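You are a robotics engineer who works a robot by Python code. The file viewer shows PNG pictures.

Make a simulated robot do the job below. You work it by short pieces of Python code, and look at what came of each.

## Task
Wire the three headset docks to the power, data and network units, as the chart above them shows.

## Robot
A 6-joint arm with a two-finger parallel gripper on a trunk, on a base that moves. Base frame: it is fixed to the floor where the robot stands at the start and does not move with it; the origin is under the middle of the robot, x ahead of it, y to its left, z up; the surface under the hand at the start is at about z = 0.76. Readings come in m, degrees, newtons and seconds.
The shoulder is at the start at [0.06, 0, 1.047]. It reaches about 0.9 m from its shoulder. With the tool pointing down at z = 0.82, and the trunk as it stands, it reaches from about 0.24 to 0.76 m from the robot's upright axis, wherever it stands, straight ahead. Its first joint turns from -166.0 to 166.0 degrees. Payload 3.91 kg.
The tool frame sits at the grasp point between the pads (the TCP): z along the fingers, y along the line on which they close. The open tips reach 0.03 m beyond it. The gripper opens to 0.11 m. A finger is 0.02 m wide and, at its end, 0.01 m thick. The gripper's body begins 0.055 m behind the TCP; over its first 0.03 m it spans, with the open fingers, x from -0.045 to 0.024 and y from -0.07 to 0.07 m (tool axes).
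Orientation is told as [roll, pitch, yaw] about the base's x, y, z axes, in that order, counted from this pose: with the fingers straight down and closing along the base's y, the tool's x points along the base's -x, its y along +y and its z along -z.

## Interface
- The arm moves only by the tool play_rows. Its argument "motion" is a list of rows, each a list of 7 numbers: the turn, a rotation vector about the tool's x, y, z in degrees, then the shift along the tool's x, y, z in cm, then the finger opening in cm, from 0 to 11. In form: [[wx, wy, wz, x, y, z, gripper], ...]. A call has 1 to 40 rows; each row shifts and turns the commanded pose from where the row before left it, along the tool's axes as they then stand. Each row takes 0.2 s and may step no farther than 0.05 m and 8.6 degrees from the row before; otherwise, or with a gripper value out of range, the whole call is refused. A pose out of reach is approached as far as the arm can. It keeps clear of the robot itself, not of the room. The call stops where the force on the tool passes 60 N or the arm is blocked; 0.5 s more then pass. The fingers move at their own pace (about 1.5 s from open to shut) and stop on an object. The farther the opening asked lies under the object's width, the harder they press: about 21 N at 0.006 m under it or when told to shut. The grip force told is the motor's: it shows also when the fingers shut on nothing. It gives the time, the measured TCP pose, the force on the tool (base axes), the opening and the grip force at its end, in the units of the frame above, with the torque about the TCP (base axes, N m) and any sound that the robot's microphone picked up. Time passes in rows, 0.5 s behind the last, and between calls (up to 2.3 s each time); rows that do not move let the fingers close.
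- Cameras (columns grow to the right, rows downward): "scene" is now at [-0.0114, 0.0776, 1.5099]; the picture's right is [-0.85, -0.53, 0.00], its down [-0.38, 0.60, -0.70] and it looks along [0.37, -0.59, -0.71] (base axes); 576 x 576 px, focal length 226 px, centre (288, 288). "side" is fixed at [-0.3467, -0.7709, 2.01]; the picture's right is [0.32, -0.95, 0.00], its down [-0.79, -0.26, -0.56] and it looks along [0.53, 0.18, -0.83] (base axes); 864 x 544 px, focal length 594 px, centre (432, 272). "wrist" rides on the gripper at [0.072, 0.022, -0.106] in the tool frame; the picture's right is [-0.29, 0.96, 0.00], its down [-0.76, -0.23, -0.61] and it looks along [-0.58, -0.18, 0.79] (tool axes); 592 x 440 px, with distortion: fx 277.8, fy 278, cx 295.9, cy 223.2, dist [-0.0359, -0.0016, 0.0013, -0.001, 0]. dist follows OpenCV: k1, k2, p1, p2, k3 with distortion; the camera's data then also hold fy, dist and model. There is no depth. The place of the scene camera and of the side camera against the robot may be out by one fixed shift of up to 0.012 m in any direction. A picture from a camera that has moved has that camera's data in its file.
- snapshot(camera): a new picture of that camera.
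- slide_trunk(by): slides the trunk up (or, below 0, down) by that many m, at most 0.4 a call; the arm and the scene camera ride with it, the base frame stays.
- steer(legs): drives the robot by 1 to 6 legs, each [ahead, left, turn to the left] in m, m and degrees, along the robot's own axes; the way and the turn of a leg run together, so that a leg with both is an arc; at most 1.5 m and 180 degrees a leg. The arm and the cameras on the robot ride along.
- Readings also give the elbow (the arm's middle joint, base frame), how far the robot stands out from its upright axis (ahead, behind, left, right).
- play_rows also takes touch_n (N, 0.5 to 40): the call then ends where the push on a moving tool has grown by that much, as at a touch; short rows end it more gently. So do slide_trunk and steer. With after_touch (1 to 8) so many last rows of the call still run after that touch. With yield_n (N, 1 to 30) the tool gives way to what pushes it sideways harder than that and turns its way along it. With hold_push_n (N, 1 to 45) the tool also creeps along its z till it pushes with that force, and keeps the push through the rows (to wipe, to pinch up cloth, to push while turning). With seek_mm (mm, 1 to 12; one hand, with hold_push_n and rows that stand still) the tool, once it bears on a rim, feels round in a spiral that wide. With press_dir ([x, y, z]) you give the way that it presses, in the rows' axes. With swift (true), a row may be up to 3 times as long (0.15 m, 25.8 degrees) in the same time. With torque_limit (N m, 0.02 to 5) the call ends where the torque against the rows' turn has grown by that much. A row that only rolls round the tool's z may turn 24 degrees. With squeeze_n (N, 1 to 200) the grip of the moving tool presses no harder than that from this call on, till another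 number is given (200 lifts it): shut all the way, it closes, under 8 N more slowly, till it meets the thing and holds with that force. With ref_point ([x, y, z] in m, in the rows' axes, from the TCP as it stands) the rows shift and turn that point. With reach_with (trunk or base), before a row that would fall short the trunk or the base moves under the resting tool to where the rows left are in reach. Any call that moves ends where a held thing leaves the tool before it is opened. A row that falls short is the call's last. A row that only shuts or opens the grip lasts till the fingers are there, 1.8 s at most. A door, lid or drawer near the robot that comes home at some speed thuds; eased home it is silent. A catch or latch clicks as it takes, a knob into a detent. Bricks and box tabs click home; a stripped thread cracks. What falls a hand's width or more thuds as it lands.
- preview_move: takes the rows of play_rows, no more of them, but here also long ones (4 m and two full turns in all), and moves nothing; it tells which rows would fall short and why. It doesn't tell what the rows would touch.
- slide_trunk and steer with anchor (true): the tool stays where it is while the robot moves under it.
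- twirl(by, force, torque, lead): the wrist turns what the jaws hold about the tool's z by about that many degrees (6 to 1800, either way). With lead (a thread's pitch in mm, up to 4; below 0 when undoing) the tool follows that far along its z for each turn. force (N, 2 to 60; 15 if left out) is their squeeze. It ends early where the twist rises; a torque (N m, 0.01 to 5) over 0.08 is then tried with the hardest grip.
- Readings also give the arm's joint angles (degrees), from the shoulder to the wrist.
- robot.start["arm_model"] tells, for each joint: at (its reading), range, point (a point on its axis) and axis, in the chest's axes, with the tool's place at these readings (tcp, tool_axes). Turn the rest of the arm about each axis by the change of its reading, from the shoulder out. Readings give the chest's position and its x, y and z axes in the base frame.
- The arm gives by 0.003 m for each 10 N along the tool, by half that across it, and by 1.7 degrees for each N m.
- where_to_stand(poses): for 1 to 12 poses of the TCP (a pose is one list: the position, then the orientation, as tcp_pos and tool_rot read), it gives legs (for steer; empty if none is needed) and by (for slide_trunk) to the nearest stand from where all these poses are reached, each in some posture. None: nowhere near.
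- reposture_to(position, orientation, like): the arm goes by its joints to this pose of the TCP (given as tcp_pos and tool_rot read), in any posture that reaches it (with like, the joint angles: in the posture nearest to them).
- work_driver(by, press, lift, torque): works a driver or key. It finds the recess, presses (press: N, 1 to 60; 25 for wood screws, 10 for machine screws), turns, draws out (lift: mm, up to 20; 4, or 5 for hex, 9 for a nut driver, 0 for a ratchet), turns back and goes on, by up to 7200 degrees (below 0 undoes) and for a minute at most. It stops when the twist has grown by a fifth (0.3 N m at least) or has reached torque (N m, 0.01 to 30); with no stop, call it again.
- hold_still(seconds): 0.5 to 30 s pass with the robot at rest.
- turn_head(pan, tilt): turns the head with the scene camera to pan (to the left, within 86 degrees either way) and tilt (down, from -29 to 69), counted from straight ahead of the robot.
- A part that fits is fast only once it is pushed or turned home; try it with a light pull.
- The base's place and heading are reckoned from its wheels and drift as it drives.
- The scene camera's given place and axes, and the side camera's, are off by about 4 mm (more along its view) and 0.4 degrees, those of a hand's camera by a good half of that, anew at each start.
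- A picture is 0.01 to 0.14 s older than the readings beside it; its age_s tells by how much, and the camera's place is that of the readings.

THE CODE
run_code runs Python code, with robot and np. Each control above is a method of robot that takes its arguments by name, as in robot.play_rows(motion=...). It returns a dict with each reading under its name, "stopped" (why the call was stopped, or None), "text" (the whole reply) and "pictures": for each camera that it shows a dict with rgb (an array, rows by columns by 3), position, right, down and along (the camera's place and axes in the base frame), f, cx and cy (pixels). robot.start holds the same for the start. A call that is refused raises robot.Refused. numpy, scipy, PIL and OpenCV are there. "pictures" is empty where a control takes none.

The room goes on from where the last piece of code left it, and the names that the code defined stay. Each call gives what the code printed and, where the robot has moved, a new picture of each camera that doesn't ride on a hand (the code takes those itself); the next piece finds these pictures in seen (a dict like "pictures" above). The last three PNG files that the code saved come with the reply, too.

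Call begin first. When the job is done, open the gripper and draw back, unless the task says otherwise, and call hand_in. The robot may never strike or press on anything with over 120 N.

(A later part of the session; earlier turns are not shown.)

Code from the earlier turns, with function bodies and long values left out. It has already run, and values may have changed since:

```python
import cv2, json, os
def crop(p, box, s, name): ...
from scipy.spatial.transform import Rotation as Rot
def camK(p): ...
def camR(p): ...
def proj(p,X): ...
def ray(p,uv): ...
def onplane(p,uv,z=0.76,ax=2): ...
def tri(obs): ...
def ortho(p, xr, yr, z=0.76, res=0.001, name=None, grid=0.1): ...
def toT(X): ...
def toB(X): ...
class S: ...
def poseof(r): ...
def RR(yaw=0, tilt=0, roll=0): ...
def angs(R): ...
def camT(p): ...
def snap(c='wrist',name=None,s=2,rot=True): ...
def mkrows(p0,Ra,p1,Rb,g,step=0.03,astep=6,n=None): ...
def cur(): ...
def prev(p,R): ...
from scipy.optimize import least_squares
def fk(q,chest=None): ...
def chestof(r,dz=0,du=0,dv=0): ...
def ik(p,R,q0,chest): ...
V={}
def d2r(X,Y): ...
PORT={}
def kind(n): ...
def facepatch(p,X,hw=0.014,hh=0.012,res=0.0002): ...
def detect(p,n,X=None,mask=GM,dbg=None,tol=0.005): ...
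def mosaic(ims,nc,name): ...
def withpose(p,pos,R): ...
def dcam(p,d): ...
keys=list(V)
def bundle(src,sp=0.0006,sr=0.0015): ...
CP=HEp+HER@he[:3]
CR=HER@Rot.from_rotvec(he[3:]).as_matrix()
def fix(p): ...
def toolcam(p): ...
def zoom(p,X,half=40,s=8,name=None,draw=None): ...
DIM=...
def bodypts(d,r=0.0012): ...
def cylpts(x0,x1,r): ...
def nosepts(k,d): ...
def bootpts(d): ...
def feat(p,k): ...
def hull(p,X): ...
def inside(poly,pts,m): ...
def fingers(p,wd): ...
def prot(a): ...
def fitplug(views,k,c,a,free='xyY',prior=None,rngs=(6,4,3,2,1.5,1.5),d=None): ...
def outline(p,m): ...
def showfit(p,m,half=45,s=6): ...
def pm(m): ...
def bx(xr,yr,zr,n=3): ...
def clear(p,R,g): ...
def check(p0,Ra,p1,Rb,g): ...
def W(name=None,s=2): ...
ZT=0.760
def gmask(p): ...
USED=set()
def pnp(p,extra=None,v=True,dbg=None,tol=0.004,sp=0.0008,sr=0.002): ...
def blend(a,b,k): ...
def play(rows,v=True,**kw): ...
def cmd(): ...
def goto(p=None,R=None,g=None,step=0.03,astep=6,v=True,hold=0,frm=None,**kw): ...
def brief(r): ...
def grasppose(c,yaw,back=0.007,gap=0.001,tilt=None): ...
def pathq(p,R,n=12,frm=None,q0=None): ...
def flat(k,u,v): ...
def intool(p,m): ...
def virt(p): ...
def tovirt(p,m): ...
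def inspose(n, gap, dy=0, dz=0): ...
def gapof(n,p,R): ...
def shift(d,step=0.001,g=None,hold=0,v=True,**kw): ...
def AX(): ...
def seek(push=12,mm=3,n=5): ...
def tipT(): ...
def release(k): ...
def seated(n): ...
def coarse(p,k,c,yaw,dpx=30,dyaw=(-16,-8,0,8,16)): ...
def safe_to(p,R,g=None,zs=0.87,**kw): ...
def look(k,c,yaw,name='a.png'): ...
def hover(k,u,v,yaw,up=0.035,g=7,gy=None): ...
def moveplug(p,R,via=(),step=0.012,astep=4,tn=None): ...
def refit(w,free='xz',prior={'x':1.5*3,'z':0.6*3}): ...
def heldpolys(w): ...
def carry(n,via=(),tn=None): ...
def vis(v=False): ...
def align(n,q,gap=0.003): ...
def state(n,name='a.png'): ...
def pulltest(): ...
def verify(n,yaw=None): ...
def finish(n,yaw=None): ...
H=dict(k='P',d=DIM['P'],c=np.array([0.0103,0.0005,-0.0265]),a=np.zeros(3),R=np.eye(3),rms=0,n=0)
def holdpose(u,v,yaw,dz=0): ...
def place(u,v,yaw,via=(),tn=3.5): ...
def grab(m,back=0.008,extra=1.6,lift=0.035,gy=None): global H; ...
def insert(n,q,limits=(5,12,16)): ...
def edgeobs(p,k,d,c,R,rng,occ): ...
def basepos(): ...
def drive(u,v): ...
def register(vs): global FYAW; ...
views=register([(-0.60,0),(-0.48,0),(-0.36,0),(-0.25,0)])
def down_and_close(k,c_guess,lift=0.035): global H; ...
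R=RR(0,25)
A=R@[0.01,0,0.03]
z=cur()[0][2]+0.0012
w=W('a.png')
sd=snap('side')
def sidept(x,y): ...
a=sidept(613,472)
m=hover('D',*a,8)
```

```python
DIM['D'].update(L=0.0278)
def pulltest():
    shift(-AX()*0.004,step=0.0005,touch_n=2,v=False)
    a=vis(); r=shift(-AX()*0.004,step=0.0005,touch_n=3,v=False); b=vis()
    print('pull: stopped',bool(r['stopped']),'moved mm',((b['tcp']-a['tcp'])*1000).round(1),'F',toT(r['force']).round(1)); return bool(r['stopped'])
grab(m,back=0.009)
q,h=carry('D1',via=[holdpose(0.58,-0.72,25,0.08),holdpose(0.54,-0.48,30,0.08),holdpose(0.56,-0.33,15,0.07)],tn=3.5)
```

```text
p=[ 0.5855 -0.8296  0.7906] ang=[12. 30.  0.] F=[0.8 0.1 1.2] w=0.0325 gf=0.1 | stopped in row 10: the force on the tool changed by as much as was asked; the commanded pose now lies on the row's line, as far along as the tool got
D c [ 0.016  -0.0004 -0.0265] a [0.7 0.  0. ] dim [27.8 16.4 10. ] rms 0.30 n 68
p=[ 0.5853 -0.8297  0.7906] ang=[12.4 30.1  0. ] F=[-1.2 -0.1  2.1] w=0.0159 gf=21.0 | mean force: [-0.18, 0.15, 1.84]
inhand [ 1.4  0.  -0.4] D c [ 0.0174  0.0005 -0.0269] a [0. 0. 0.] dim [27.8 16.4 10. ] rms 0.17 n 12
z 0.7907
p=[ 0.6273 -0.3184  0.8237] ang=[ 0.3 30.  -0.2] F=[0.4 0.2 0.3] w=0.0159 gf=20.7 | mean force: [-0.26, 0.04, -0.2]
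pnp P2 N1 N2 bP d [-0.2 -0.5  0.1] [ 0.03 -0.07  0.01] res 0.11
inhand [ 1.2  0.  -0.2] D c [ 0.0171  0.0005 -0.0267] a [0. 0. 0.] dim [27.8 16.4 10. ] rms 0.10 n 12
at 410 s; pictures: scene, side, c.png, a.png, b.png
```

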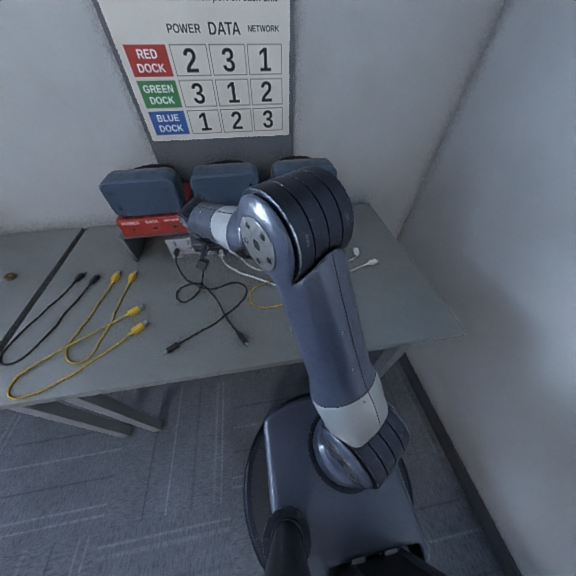

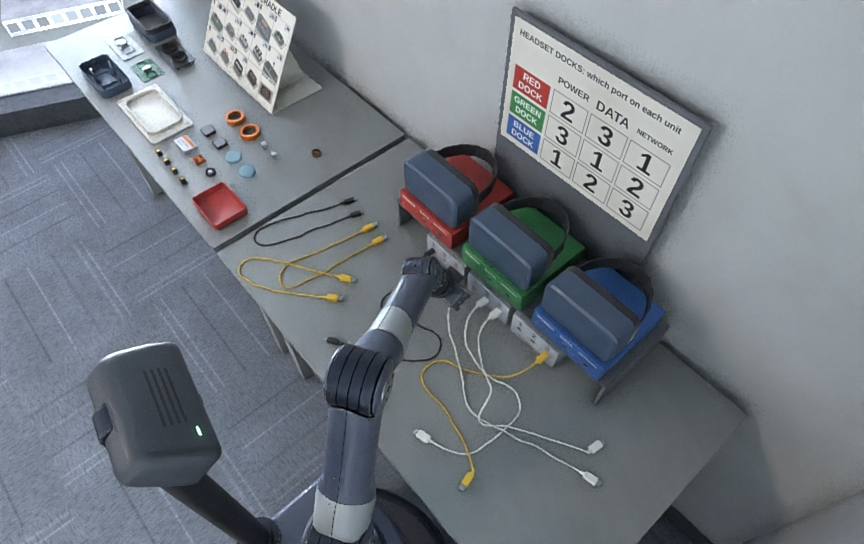

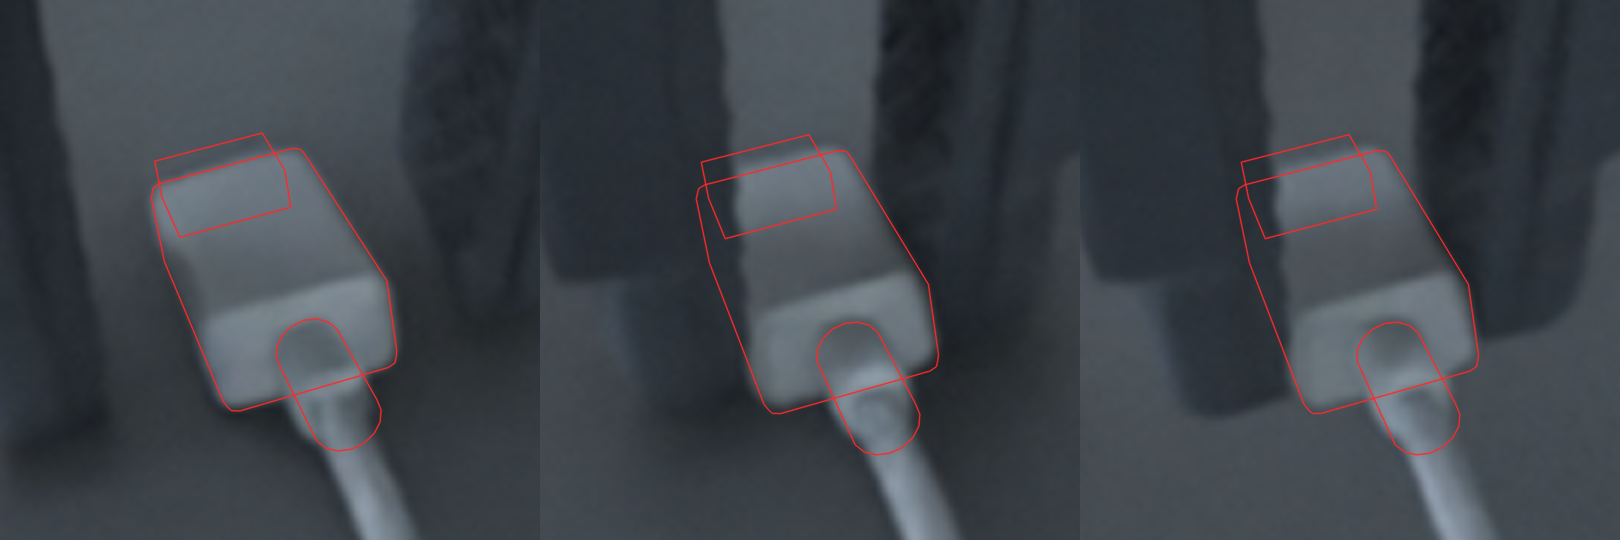

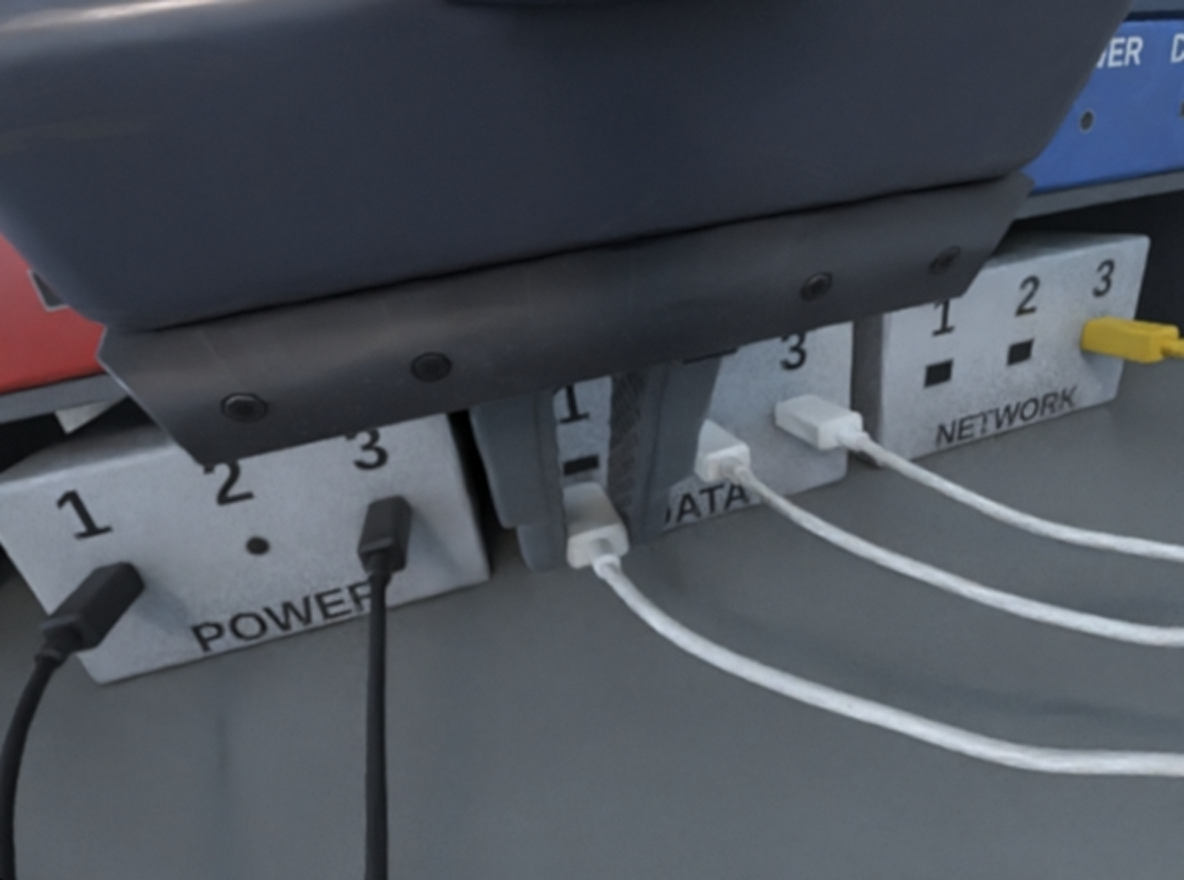

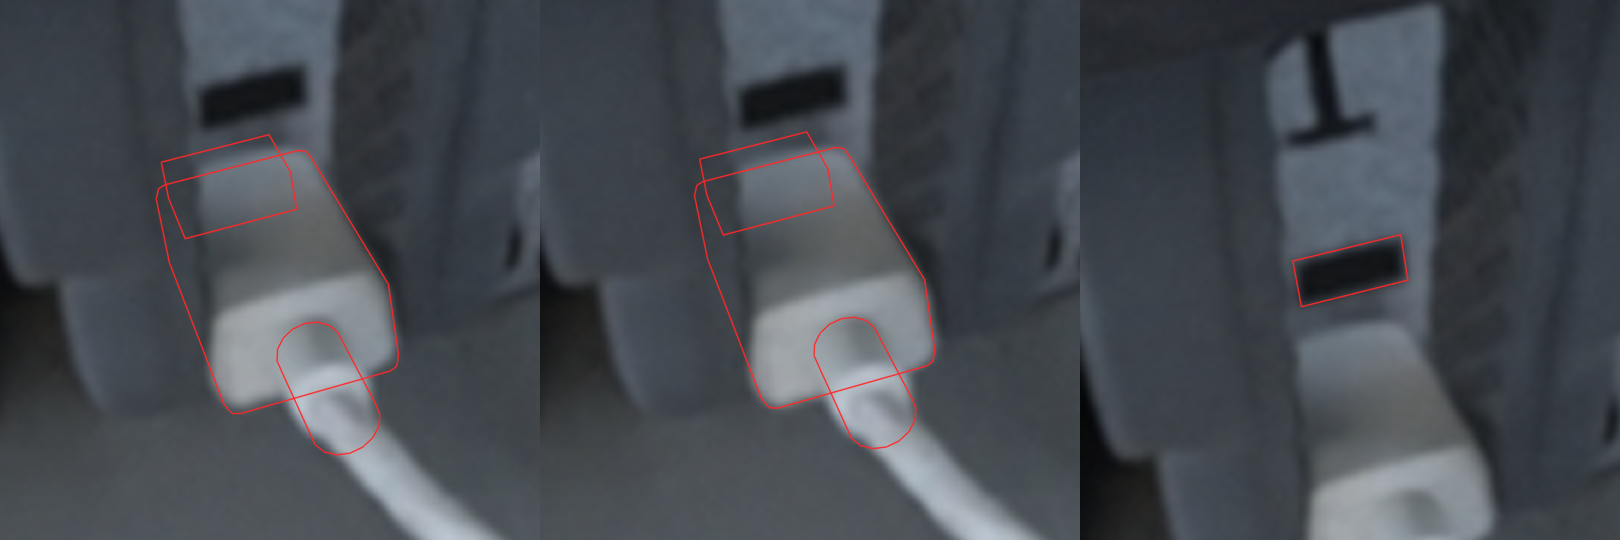

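```python
H['c']=np.array([0.0166,0.0005,-0.0264])
ok=insert('D1',q); print(ok)
if ok: finish('D1')
```

```text
align [-3.4  0.1 -0.2] [-0.3 30.  -0.2] 4
align [-2.8 -0.1 -0. ] [-0.3 30.1  0.3] 4
p=[ 0.6441 -0.3251  0.8244] ang=[ 0.1 29.8  0.3] F=[-1.2  0.5 -0.4] w=0.0159 gf=20.9 | stopped in row 11: the force on the tool changed by as much as was asked; the commanded pose now lies on the row's line, as far along as the tool got
tip in port [3.2 0.1 0.1] [ 0.3 29.9  0.2]
p=[ 0.6513 -0.3261  0.8257] ang=[ 0.2 29.3  0.1] F=[-2.8 -0.2  0. ] w=0.0159 gf=21.2 | heard: snap | stopped in row 16: the force on the tool changed by as much as was asked; the commanded pose now lies on the row's line, as far along as the tool got
tip in port [ 9.5 -0.1  0.1] [ 0.3 29.3  0.1]
tip in port [ 9.5 -0.1  0.1] [ 0.3 29.3  0.1]
True
p=[ 0.6511 -0.3263  0.8253] ang=[ 0.2 29.9  0.4] F=[ 2.3  0.  -0.4] w=0.0159 gf=20.9 | stopped in row 5: the force on the tool changed by as much as was asked; the commanded pose now lies on the row's line, as far along as the tool got
p=[ 0.651  -0.3263  0.8253] ang=[ 0.2 29.9  0.3] F=[2.5 0.2 1.1] w=0.0159 gf=21.2 | stopped in row 4: the force on the tool changed by as much as was asked; the commanded pose now lies on the row's line, as far along as the tool got
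pull: stopped True moved mm [ 0.   0.1 -0.1] F [2.5 0.2 1.1]
p=[ 0.6406 -0.3267  0.8596] ang=[ 0.4 30.   0.4] F=[1.1 0.7 1. ] w=0.0261 gf=0.0
pnp P2 N1 N2 d [-0.4 -0.3  1. ] [-0.21 -0.01  0.03] res 0.05
D1 off seat mm [-0.1  0.   0.7] pitch 1.4 56
at 426 s; pictures: scene, side, a.png, b.png
```

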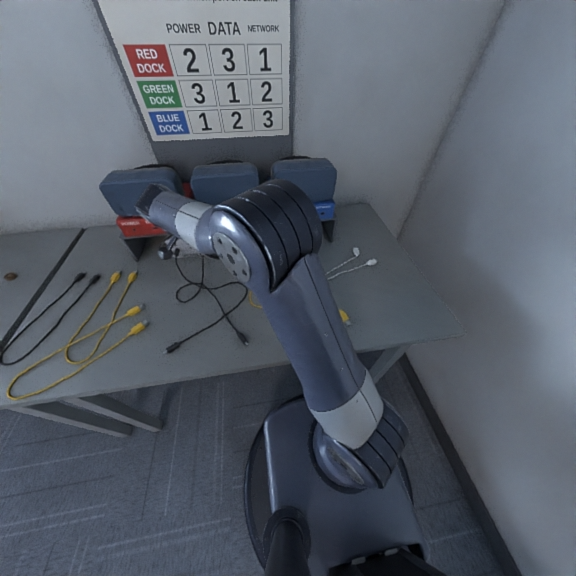

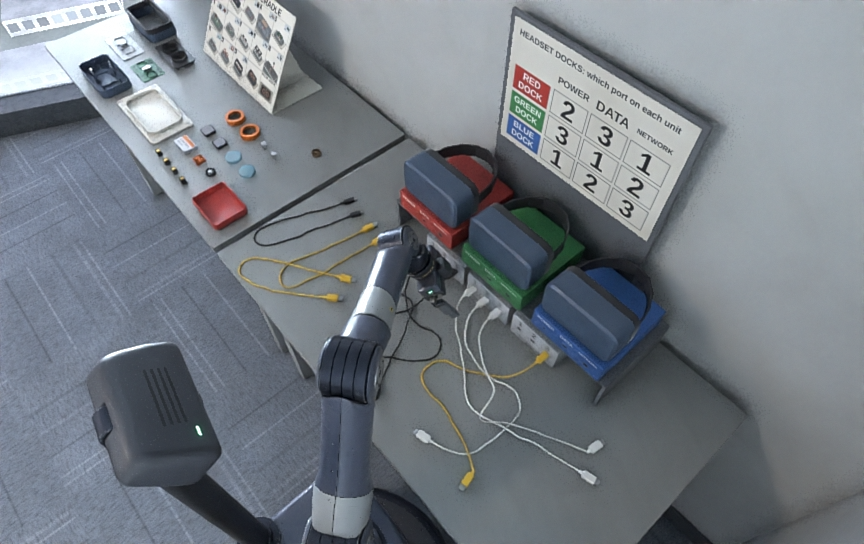

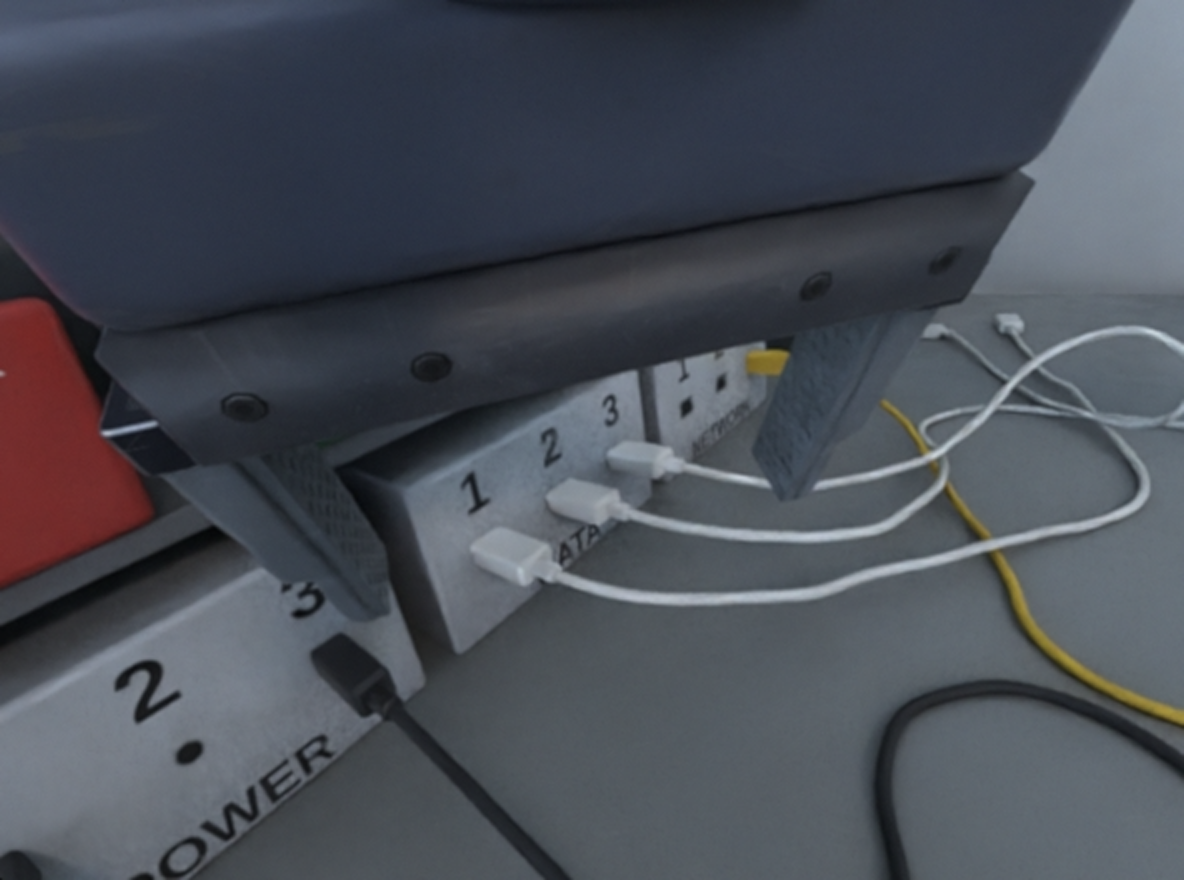

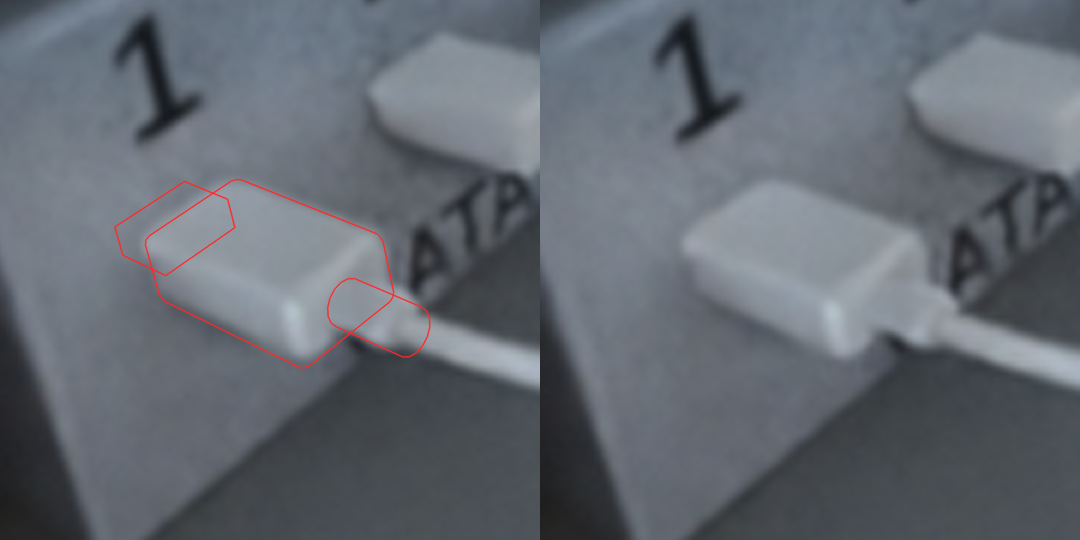

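```python
def lmpos(n): return PORT[n]+[0,0,0.0225 if n[0] in 'PDN' else 0.021]
def lmsize(n): return (0.008,0.011) if n[0] in 'PDN' else (0.021,0.0075)
def visible(p,X,hw,hh,M):
    cs=proj(p,[X+[0,a*hw,b*hh] for a in np.linspace(-1,1,7) for b in(-1,0,1)])
    if (cs<2).any() or (cs[:,0]>589).any() or (cs[:,1]>437).any(): return 0
    if M[cs[:,1].round().astype(int),cs[:,0].round().astype(int)].any(): return 0
    return cv2.contourArea(cv2.convexHull(cs.astype(np.float32)))
def lmgray(im,n): return (im.min(2) if n[0] not in 'PDN' else im.mean(2)).astype(np.float32)
keep=set(USED); USED.clear(); VV=[]
for k in keys:
    p=dict(V[k]); p['w']=0.11; VV.append(pnp(p,v=False,sp=0.003,sr=0.005))
USED.update(keep); VV+=[pnp(p,v=False) for p in views]
LM={}; ims=[]
for n in PORT:
    hw,hh=lmsize(n); sc=sorted([(visible(p,lmpos(n),hw,hh,gmask(p)),i) for i,p in enumerate(VV) if len(p.get('seen',[]))>=5],reverse=True)[:3]
    T=[lmgray(facepatch(VV[i],lmpos(n),hw,hh,0.00025)[0],n) for a,i in sc if a>0]
    if not T: print('none',n); continue
    LM[n]=np.mean([(t-t.mean())/t.std() for t in T],0).astype(np.float32)
    o=np.zeros((100,180),np.uint8); t=np.clip(LM[n]*50+128,0,255); o[:t.shape[0],:t.shape[1]]=t; ims.append(o)
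mosaic(ims,9,'c.png')
def lmdetect(p,n,M):
    hw,hh=lmsize(n); X=lmpos(n)
    if n not in LM or visible(p,X,hw+0.001,hh+0.001,M)<250: return None
    g=lmgray(facepatch(p,X,hw+0.004,hh+0.004,0.00025)[0],n); s=cv2.matchTemplate(g,LM[n],cv2.TM_CCOEFF_NORMED); j,i=np.unravel_index(s.argmax(),s.shape)
    if s[j,i]<0.88 or min(i,j)==0 or i==s.shape[1]-1 or j==s.shape[0]-1: return None
    di=0.5*(s[j,i-1]-s[j,i+1])/(s[j,i-1]-2*s[j,i]+s[j,i+1]); dj=0.5*(s[j-1,i]-s[j+1,i])/(s[j-1,i]-2*s[j,i]+s[j+1,i])
    return proj(p,X+[0,-(i+di-16)*0.00025,-(j+dj-16)*0.00025])[0]
def pnp(p,extra=None,v=True,dbg=None,tol=0.004,sp=0.0008,sr=0.002):
    M=gmask(p)
    if extra is not None:
        for po in extra: cv2.fillPoly(M,[po.round().astype(np.int32)],1)
    ob=[(n,detect(p,n,mask=M,dbg=dbg,tol=tol)) for n in PORT if n not in USED]; ob=[(n,PORT[n],d[0],0.15) for n,d in ob if d]
    o2=[(n,lmdetect(p,n,M)) for n in PORT]; ob+=[('#'+n,lmpos(n),d,0.25) for n,d in o2 if d is not None]
    if not ob:
        if v: print('no ports')
        return p
    X=np.array([o[1] for o in ob]);U=np.array([o[2] for o in ob]);S_=np.array([[o[3]] for o in ob])
    def mk(x):
        R=Rot.from_rotvec(x[3:]).as_matrix()@p['R'];t=p['tcp']+x[:3]; q=withpose(p,t+R@CP,R@CR);q['tcp']=t;q['R']=R;return q
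    s=least_squares(lambda x:np.r_[((proj(mk(x),X)-U)/S_).ravel(),x[:3]/sp,x[3:]/sr],np.zeros(6),x_scale=0.001,loss='soft_l1',f_scale=1.5)
    q=mk(s.x); q['seen']=[o[0] for o in ob]
    if v: print('pnp',' '.join(q['seen']),'d',(s.x[:3]*1000).round(1),np.degrees(s.x[3:]).round(2),'res',np.abs(proj(q,X)-U).max(1).round(1))
    return q
pnp(W())
safe_to([0.50,-0.50,0.95],RR(0,25),g=11)
drive(0.02,-0.27)
views=register([(-0.55,0),(-0.42,0),(-0.28,0),(-0.15,0)])
for p in views: pnp(p)
m=hover('N',0.42,-0.094,-55)
```

```text
none gD
pnp P2 N1 N2 #P2 #D1 #D2 #D3 d [-0.5 -0.5  1. ] [-0.16 -0.03  0.07] res [0.1 0.1 0.1 0.4 0.3 0.2 0. ]
p=[ 0.4749 -0.1867  0.9496] ang=[ 0.3 24.6  0. ] F=[-0.7  0.5 -0.2] w=0.1098 gf=0.1 (array([ 0.0136, -0.2678]), 1.6000000000000014)
30 ports; shift mm [ 0.1  6.2 -0.2] deg [ 0.13 -0.02] rms px 0.27
29 ports; shift mm [-0.1  0.   0.1] deg [0.01 0.  ] rms px 0.25
{'u': np.float64(0.6810973676698838), 'v0': np.float64(-0.361079986023718)} 0.15629024615734
pnp N1 N2 gD bP bD bN #D1 #D2 #D3 #N2 #N3 d [ 0.2 -0.1 -0.3] [0.04 0.03 0.05] res [0.1 0.2 0.3 0.1 0.1 0.1 0.1 0.1 0.2 0.2 0.2]
pnp P2 N1 N2 gD gN bP #P1 #P2 #P3 #D2 #D3 #N1 #N2 d [-0.8 -0.3  0.8] [ 0.02 -0.01  0.02] res [0.1 0.  0.1 0.1 0.1 0.1 0.1 0.1 0.2 0.1 0.1 0.1 0.1]
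pnp P2 N1 N2 rP gP gD bP bD bN #P2 #P3 #D1 #D2 #bD #bN d [ 0.  -0.1 -0.2] [-0.01 -0.05  0.03] res [0.1 0.1 0.1 0.  0.1 0.2 0.1 0.  0.1 0.1 0.1 0.1 0.1 0.1 0.1]
pnp P2 N1 N2 rP rD rN gN bP #P1 #P2 #P3 #bP d [ 0.2  0.6 -0. ] [-0.07  0.01 -0.07] res [0.1 0.  0.1 0.  0.1 0.2 0.1 0.  0.1 0.1 0.1 0.1]
N c [ 0.4136 -0.1008  0.766 ] a [-47.1   0.    0. ] dim [28.  14.4 12. ] rms 0.28 n 86
at 444 s; pictures: scene, side, c.png, a.png, b.png
```

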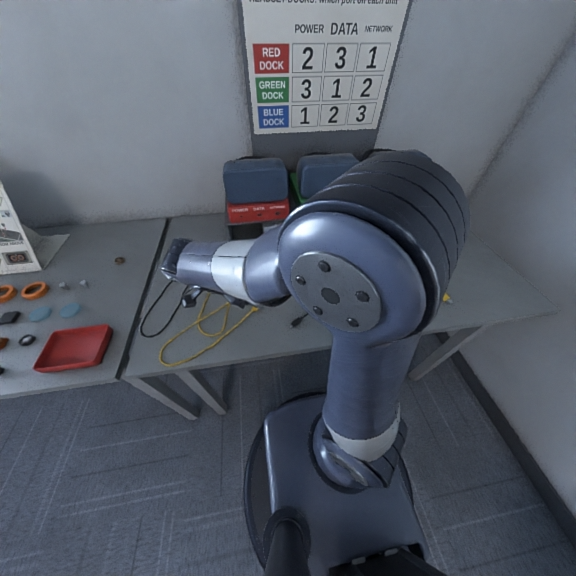

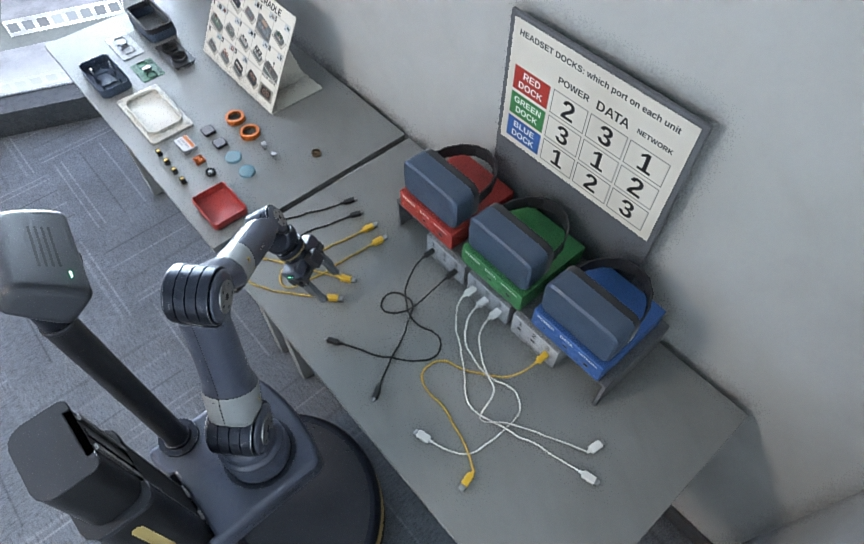

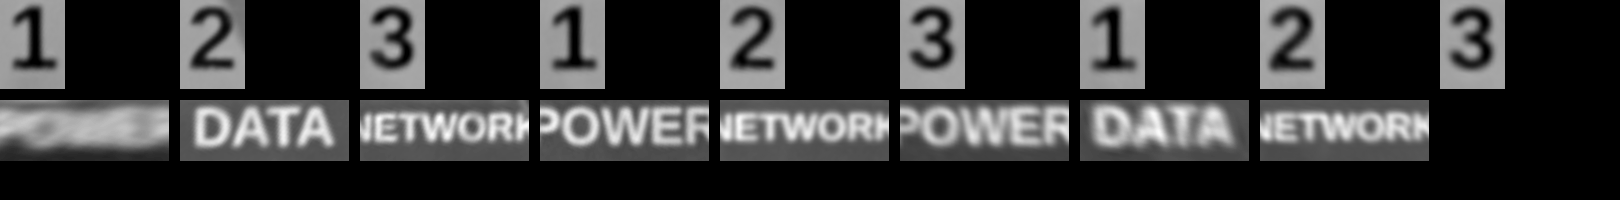

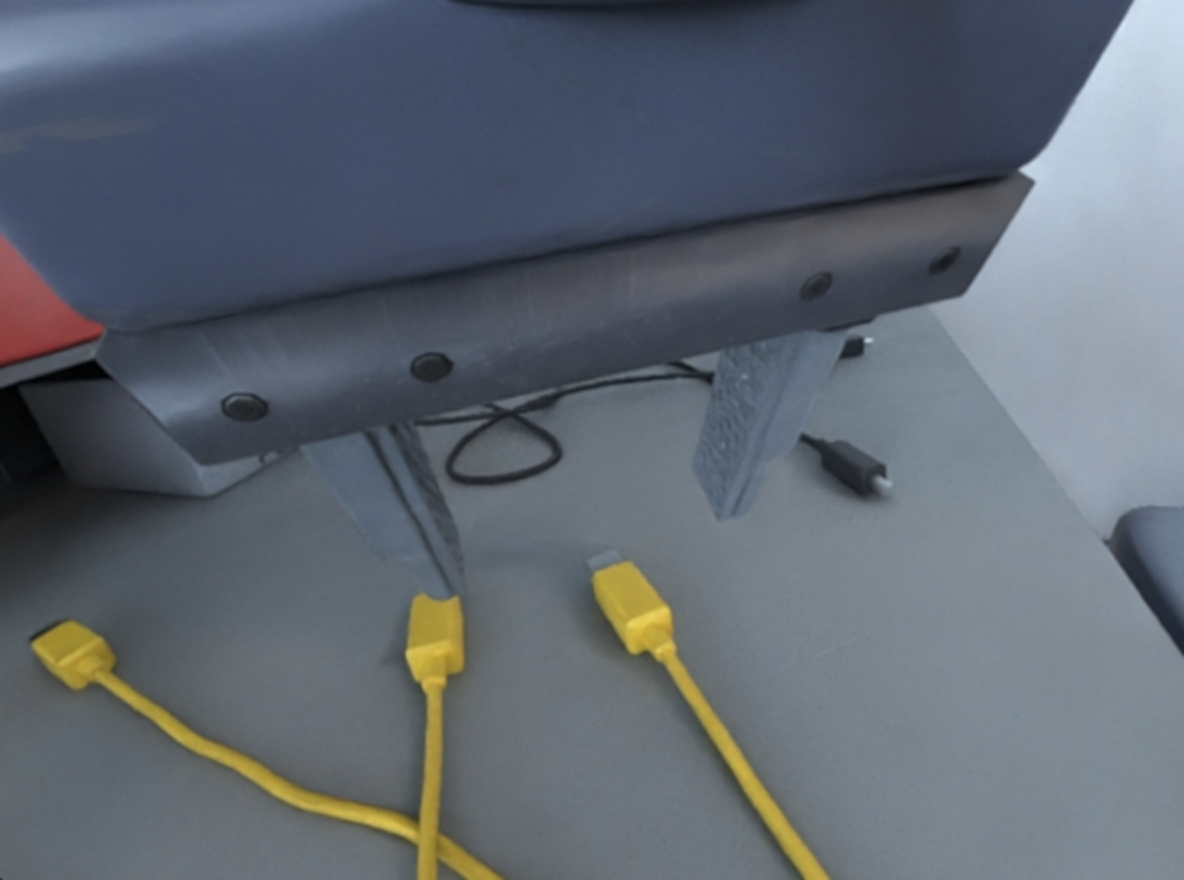

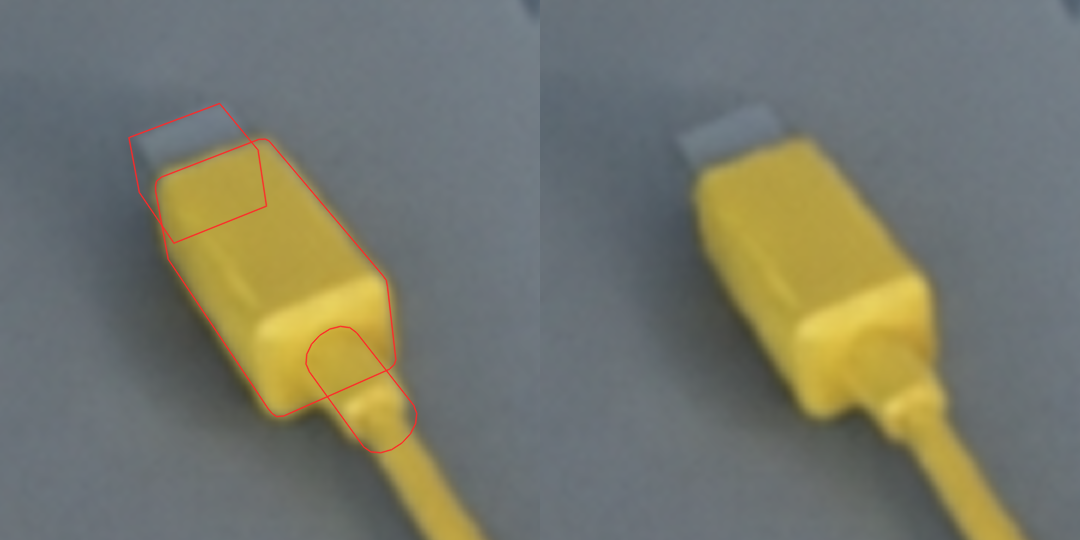

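```python
LM.pop('rP')
w=W(); c=onplane(w,d2r(435,637),0.766); print(c)
gp,gR=grasppose(c,-52,0.008); goto(gp+[0,0,0.035],gR,hold=1,v=False); w,m=look('N',c,-52)
grab(m)
```

```text
[ 0.4707 -0.0742  0.766 ]
N c [ 0.4716 -0.0773  0.766 ] a [-55.   0.   0.] dim [28.  14.4 12. ] rms 0.34 n 87
p=[ 0.464 -0.065  0.79 ] ang=[-55.2  29.9  -0.3] F=[-0.9 -1.6  2.3] w=0.0299 gf=0.1 | stopped in row 9: the force on the tool changed by as much as was asked; the commanded pose now lies on the row's line, as far along as the tool got
N c [ 0.0148  0.0008 -0.0255] a [-0.7  0.   0. ] dim [28.  14.4 12. ] rms 0.39 n 86
p=[ 0.4621 -0.0646  0.7921] ang=[-54.8  29.9   0.1] F=[-0.8 -0.   1.7] w=0.0141 gf=20.9 | mean force: [-0.22, -0.32, 0.97]
inhand [-1.5  0.   0.8] N c [ 0.0133  0.0005 -0.0247] a [0. 0. 0.] dim [28.  14.4 12. ] rms 0.29 n 19
z 0.7907
at 452 s; pictures: scene, side, a.png, b.png, c.png
```

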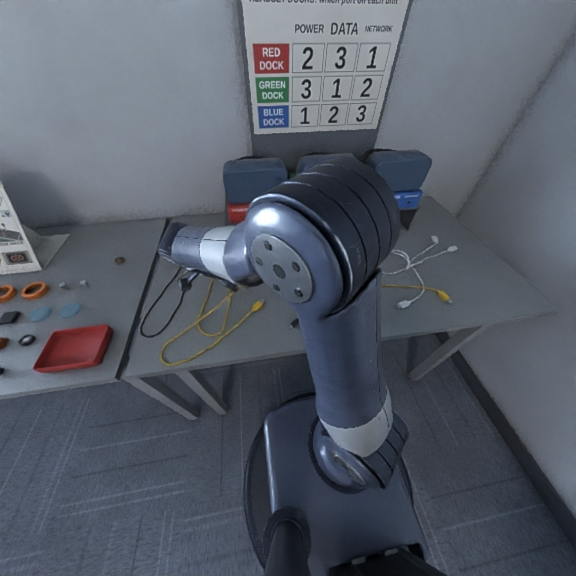

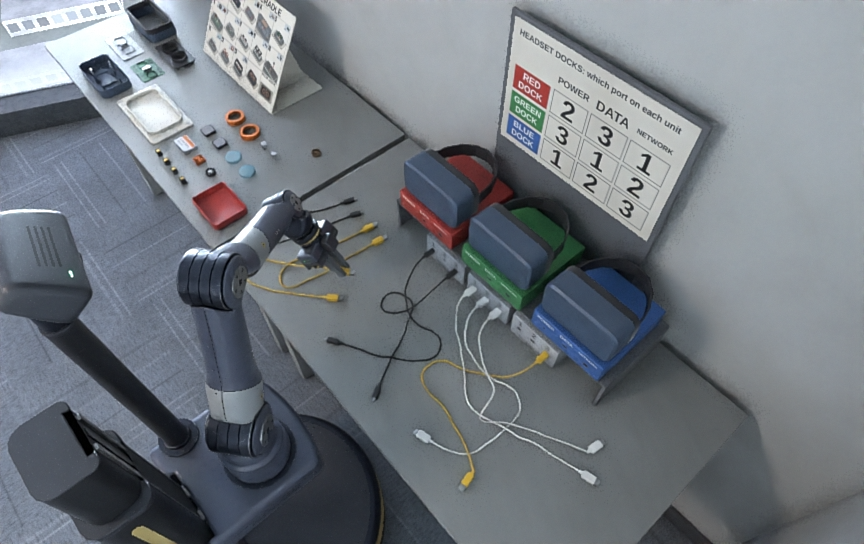

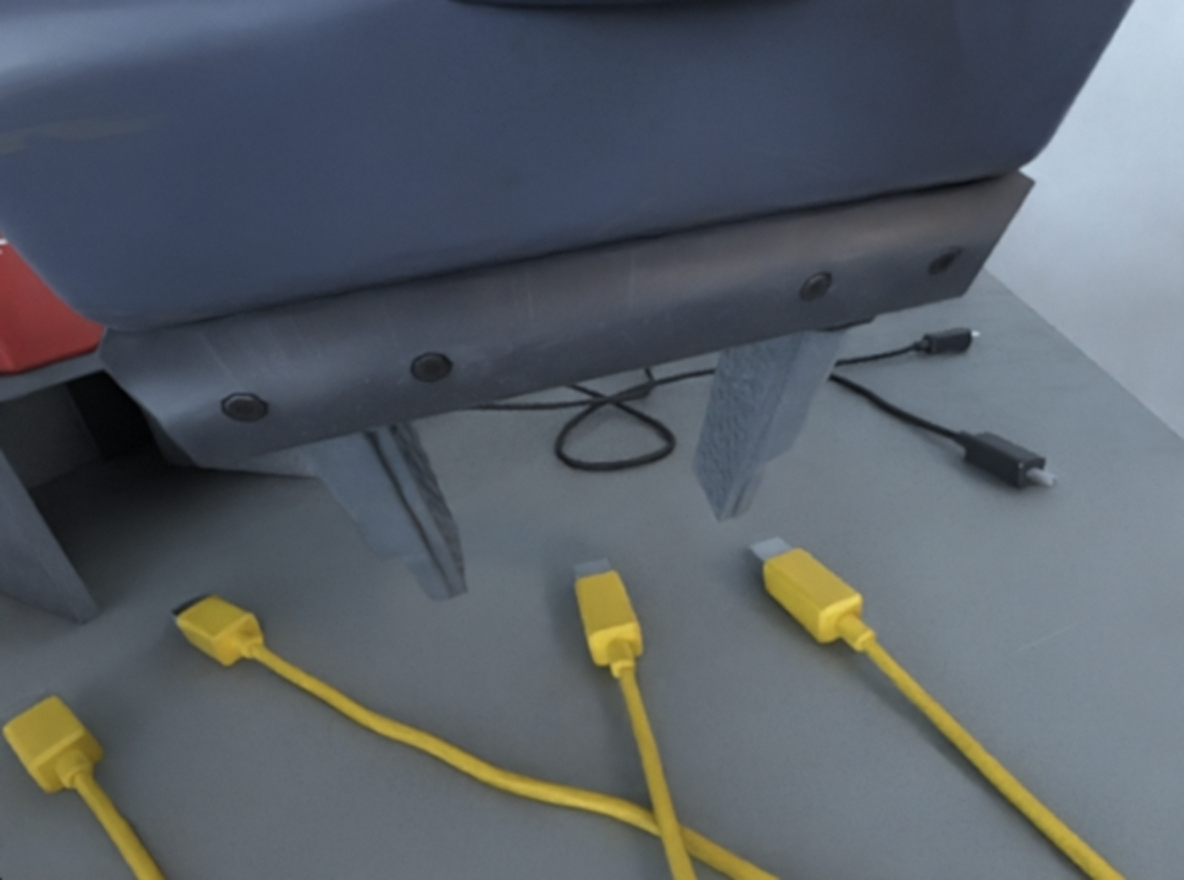

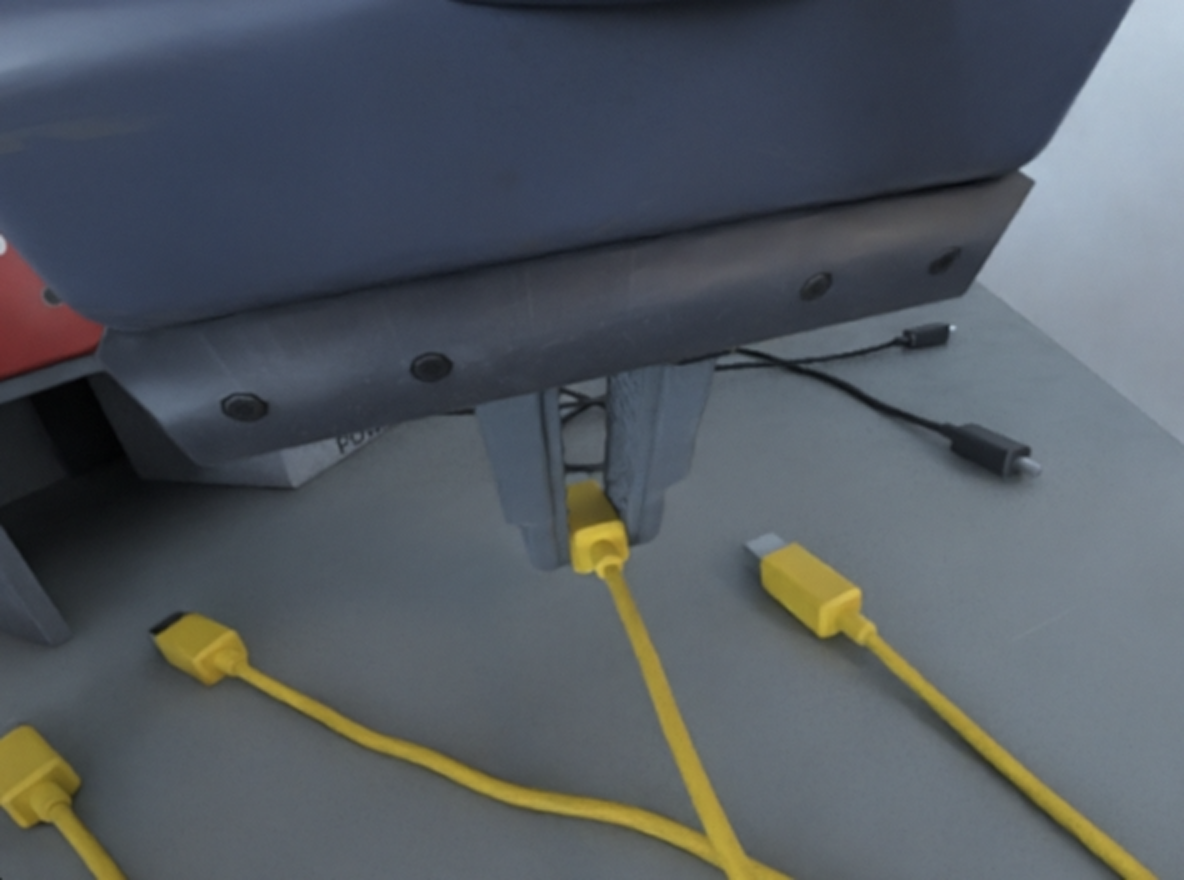

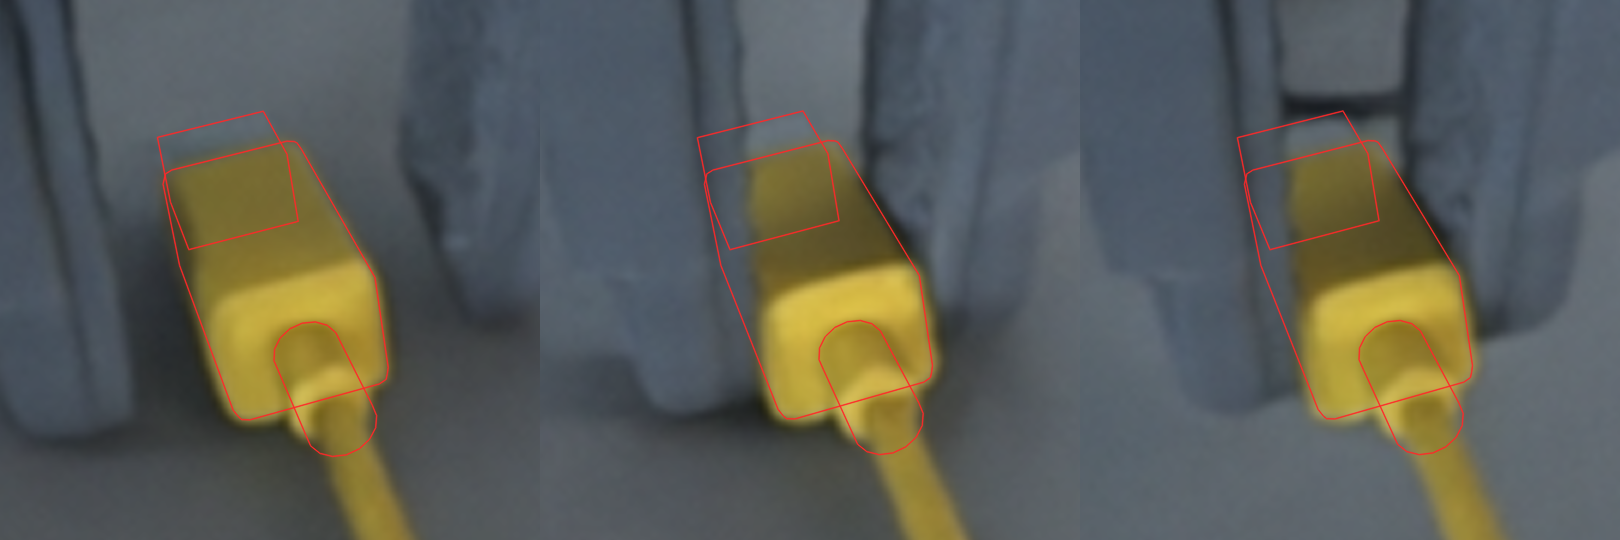

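```python
H['c']=np.array([0.0139,0.0005,-0.0251])
q,h=carry('N2',via=[holdpose(0.45,-0.10,-55,0.17),holdpose(0.47,-0.30,-45,0.17),holdpose(0.55,-0.50,-20,0.12)],tn=3.5)
```

```text
p=[ 0.6288 -0.5041  0.8238] ang=[ 0.4 29.8  0.1] F=[ 0.4 -0.3  0. ] w=0.0141 gf=21.0 | mean force: [-0.47, -0.18, -0.23]
pnp N1 #D2 d [0.4 0.1 0.3] [-0.06 -0.01  0.02] res [0.  0.1]
inhand [-0.7  0.   0.5] N c [ 0.0132  0.0005 -0.0246] a [0. 0. 0.] dim [28.  14.4 12. ] rms 0.29 n 19
at 483 s; pictures: scene, side, a.png, b.png
```

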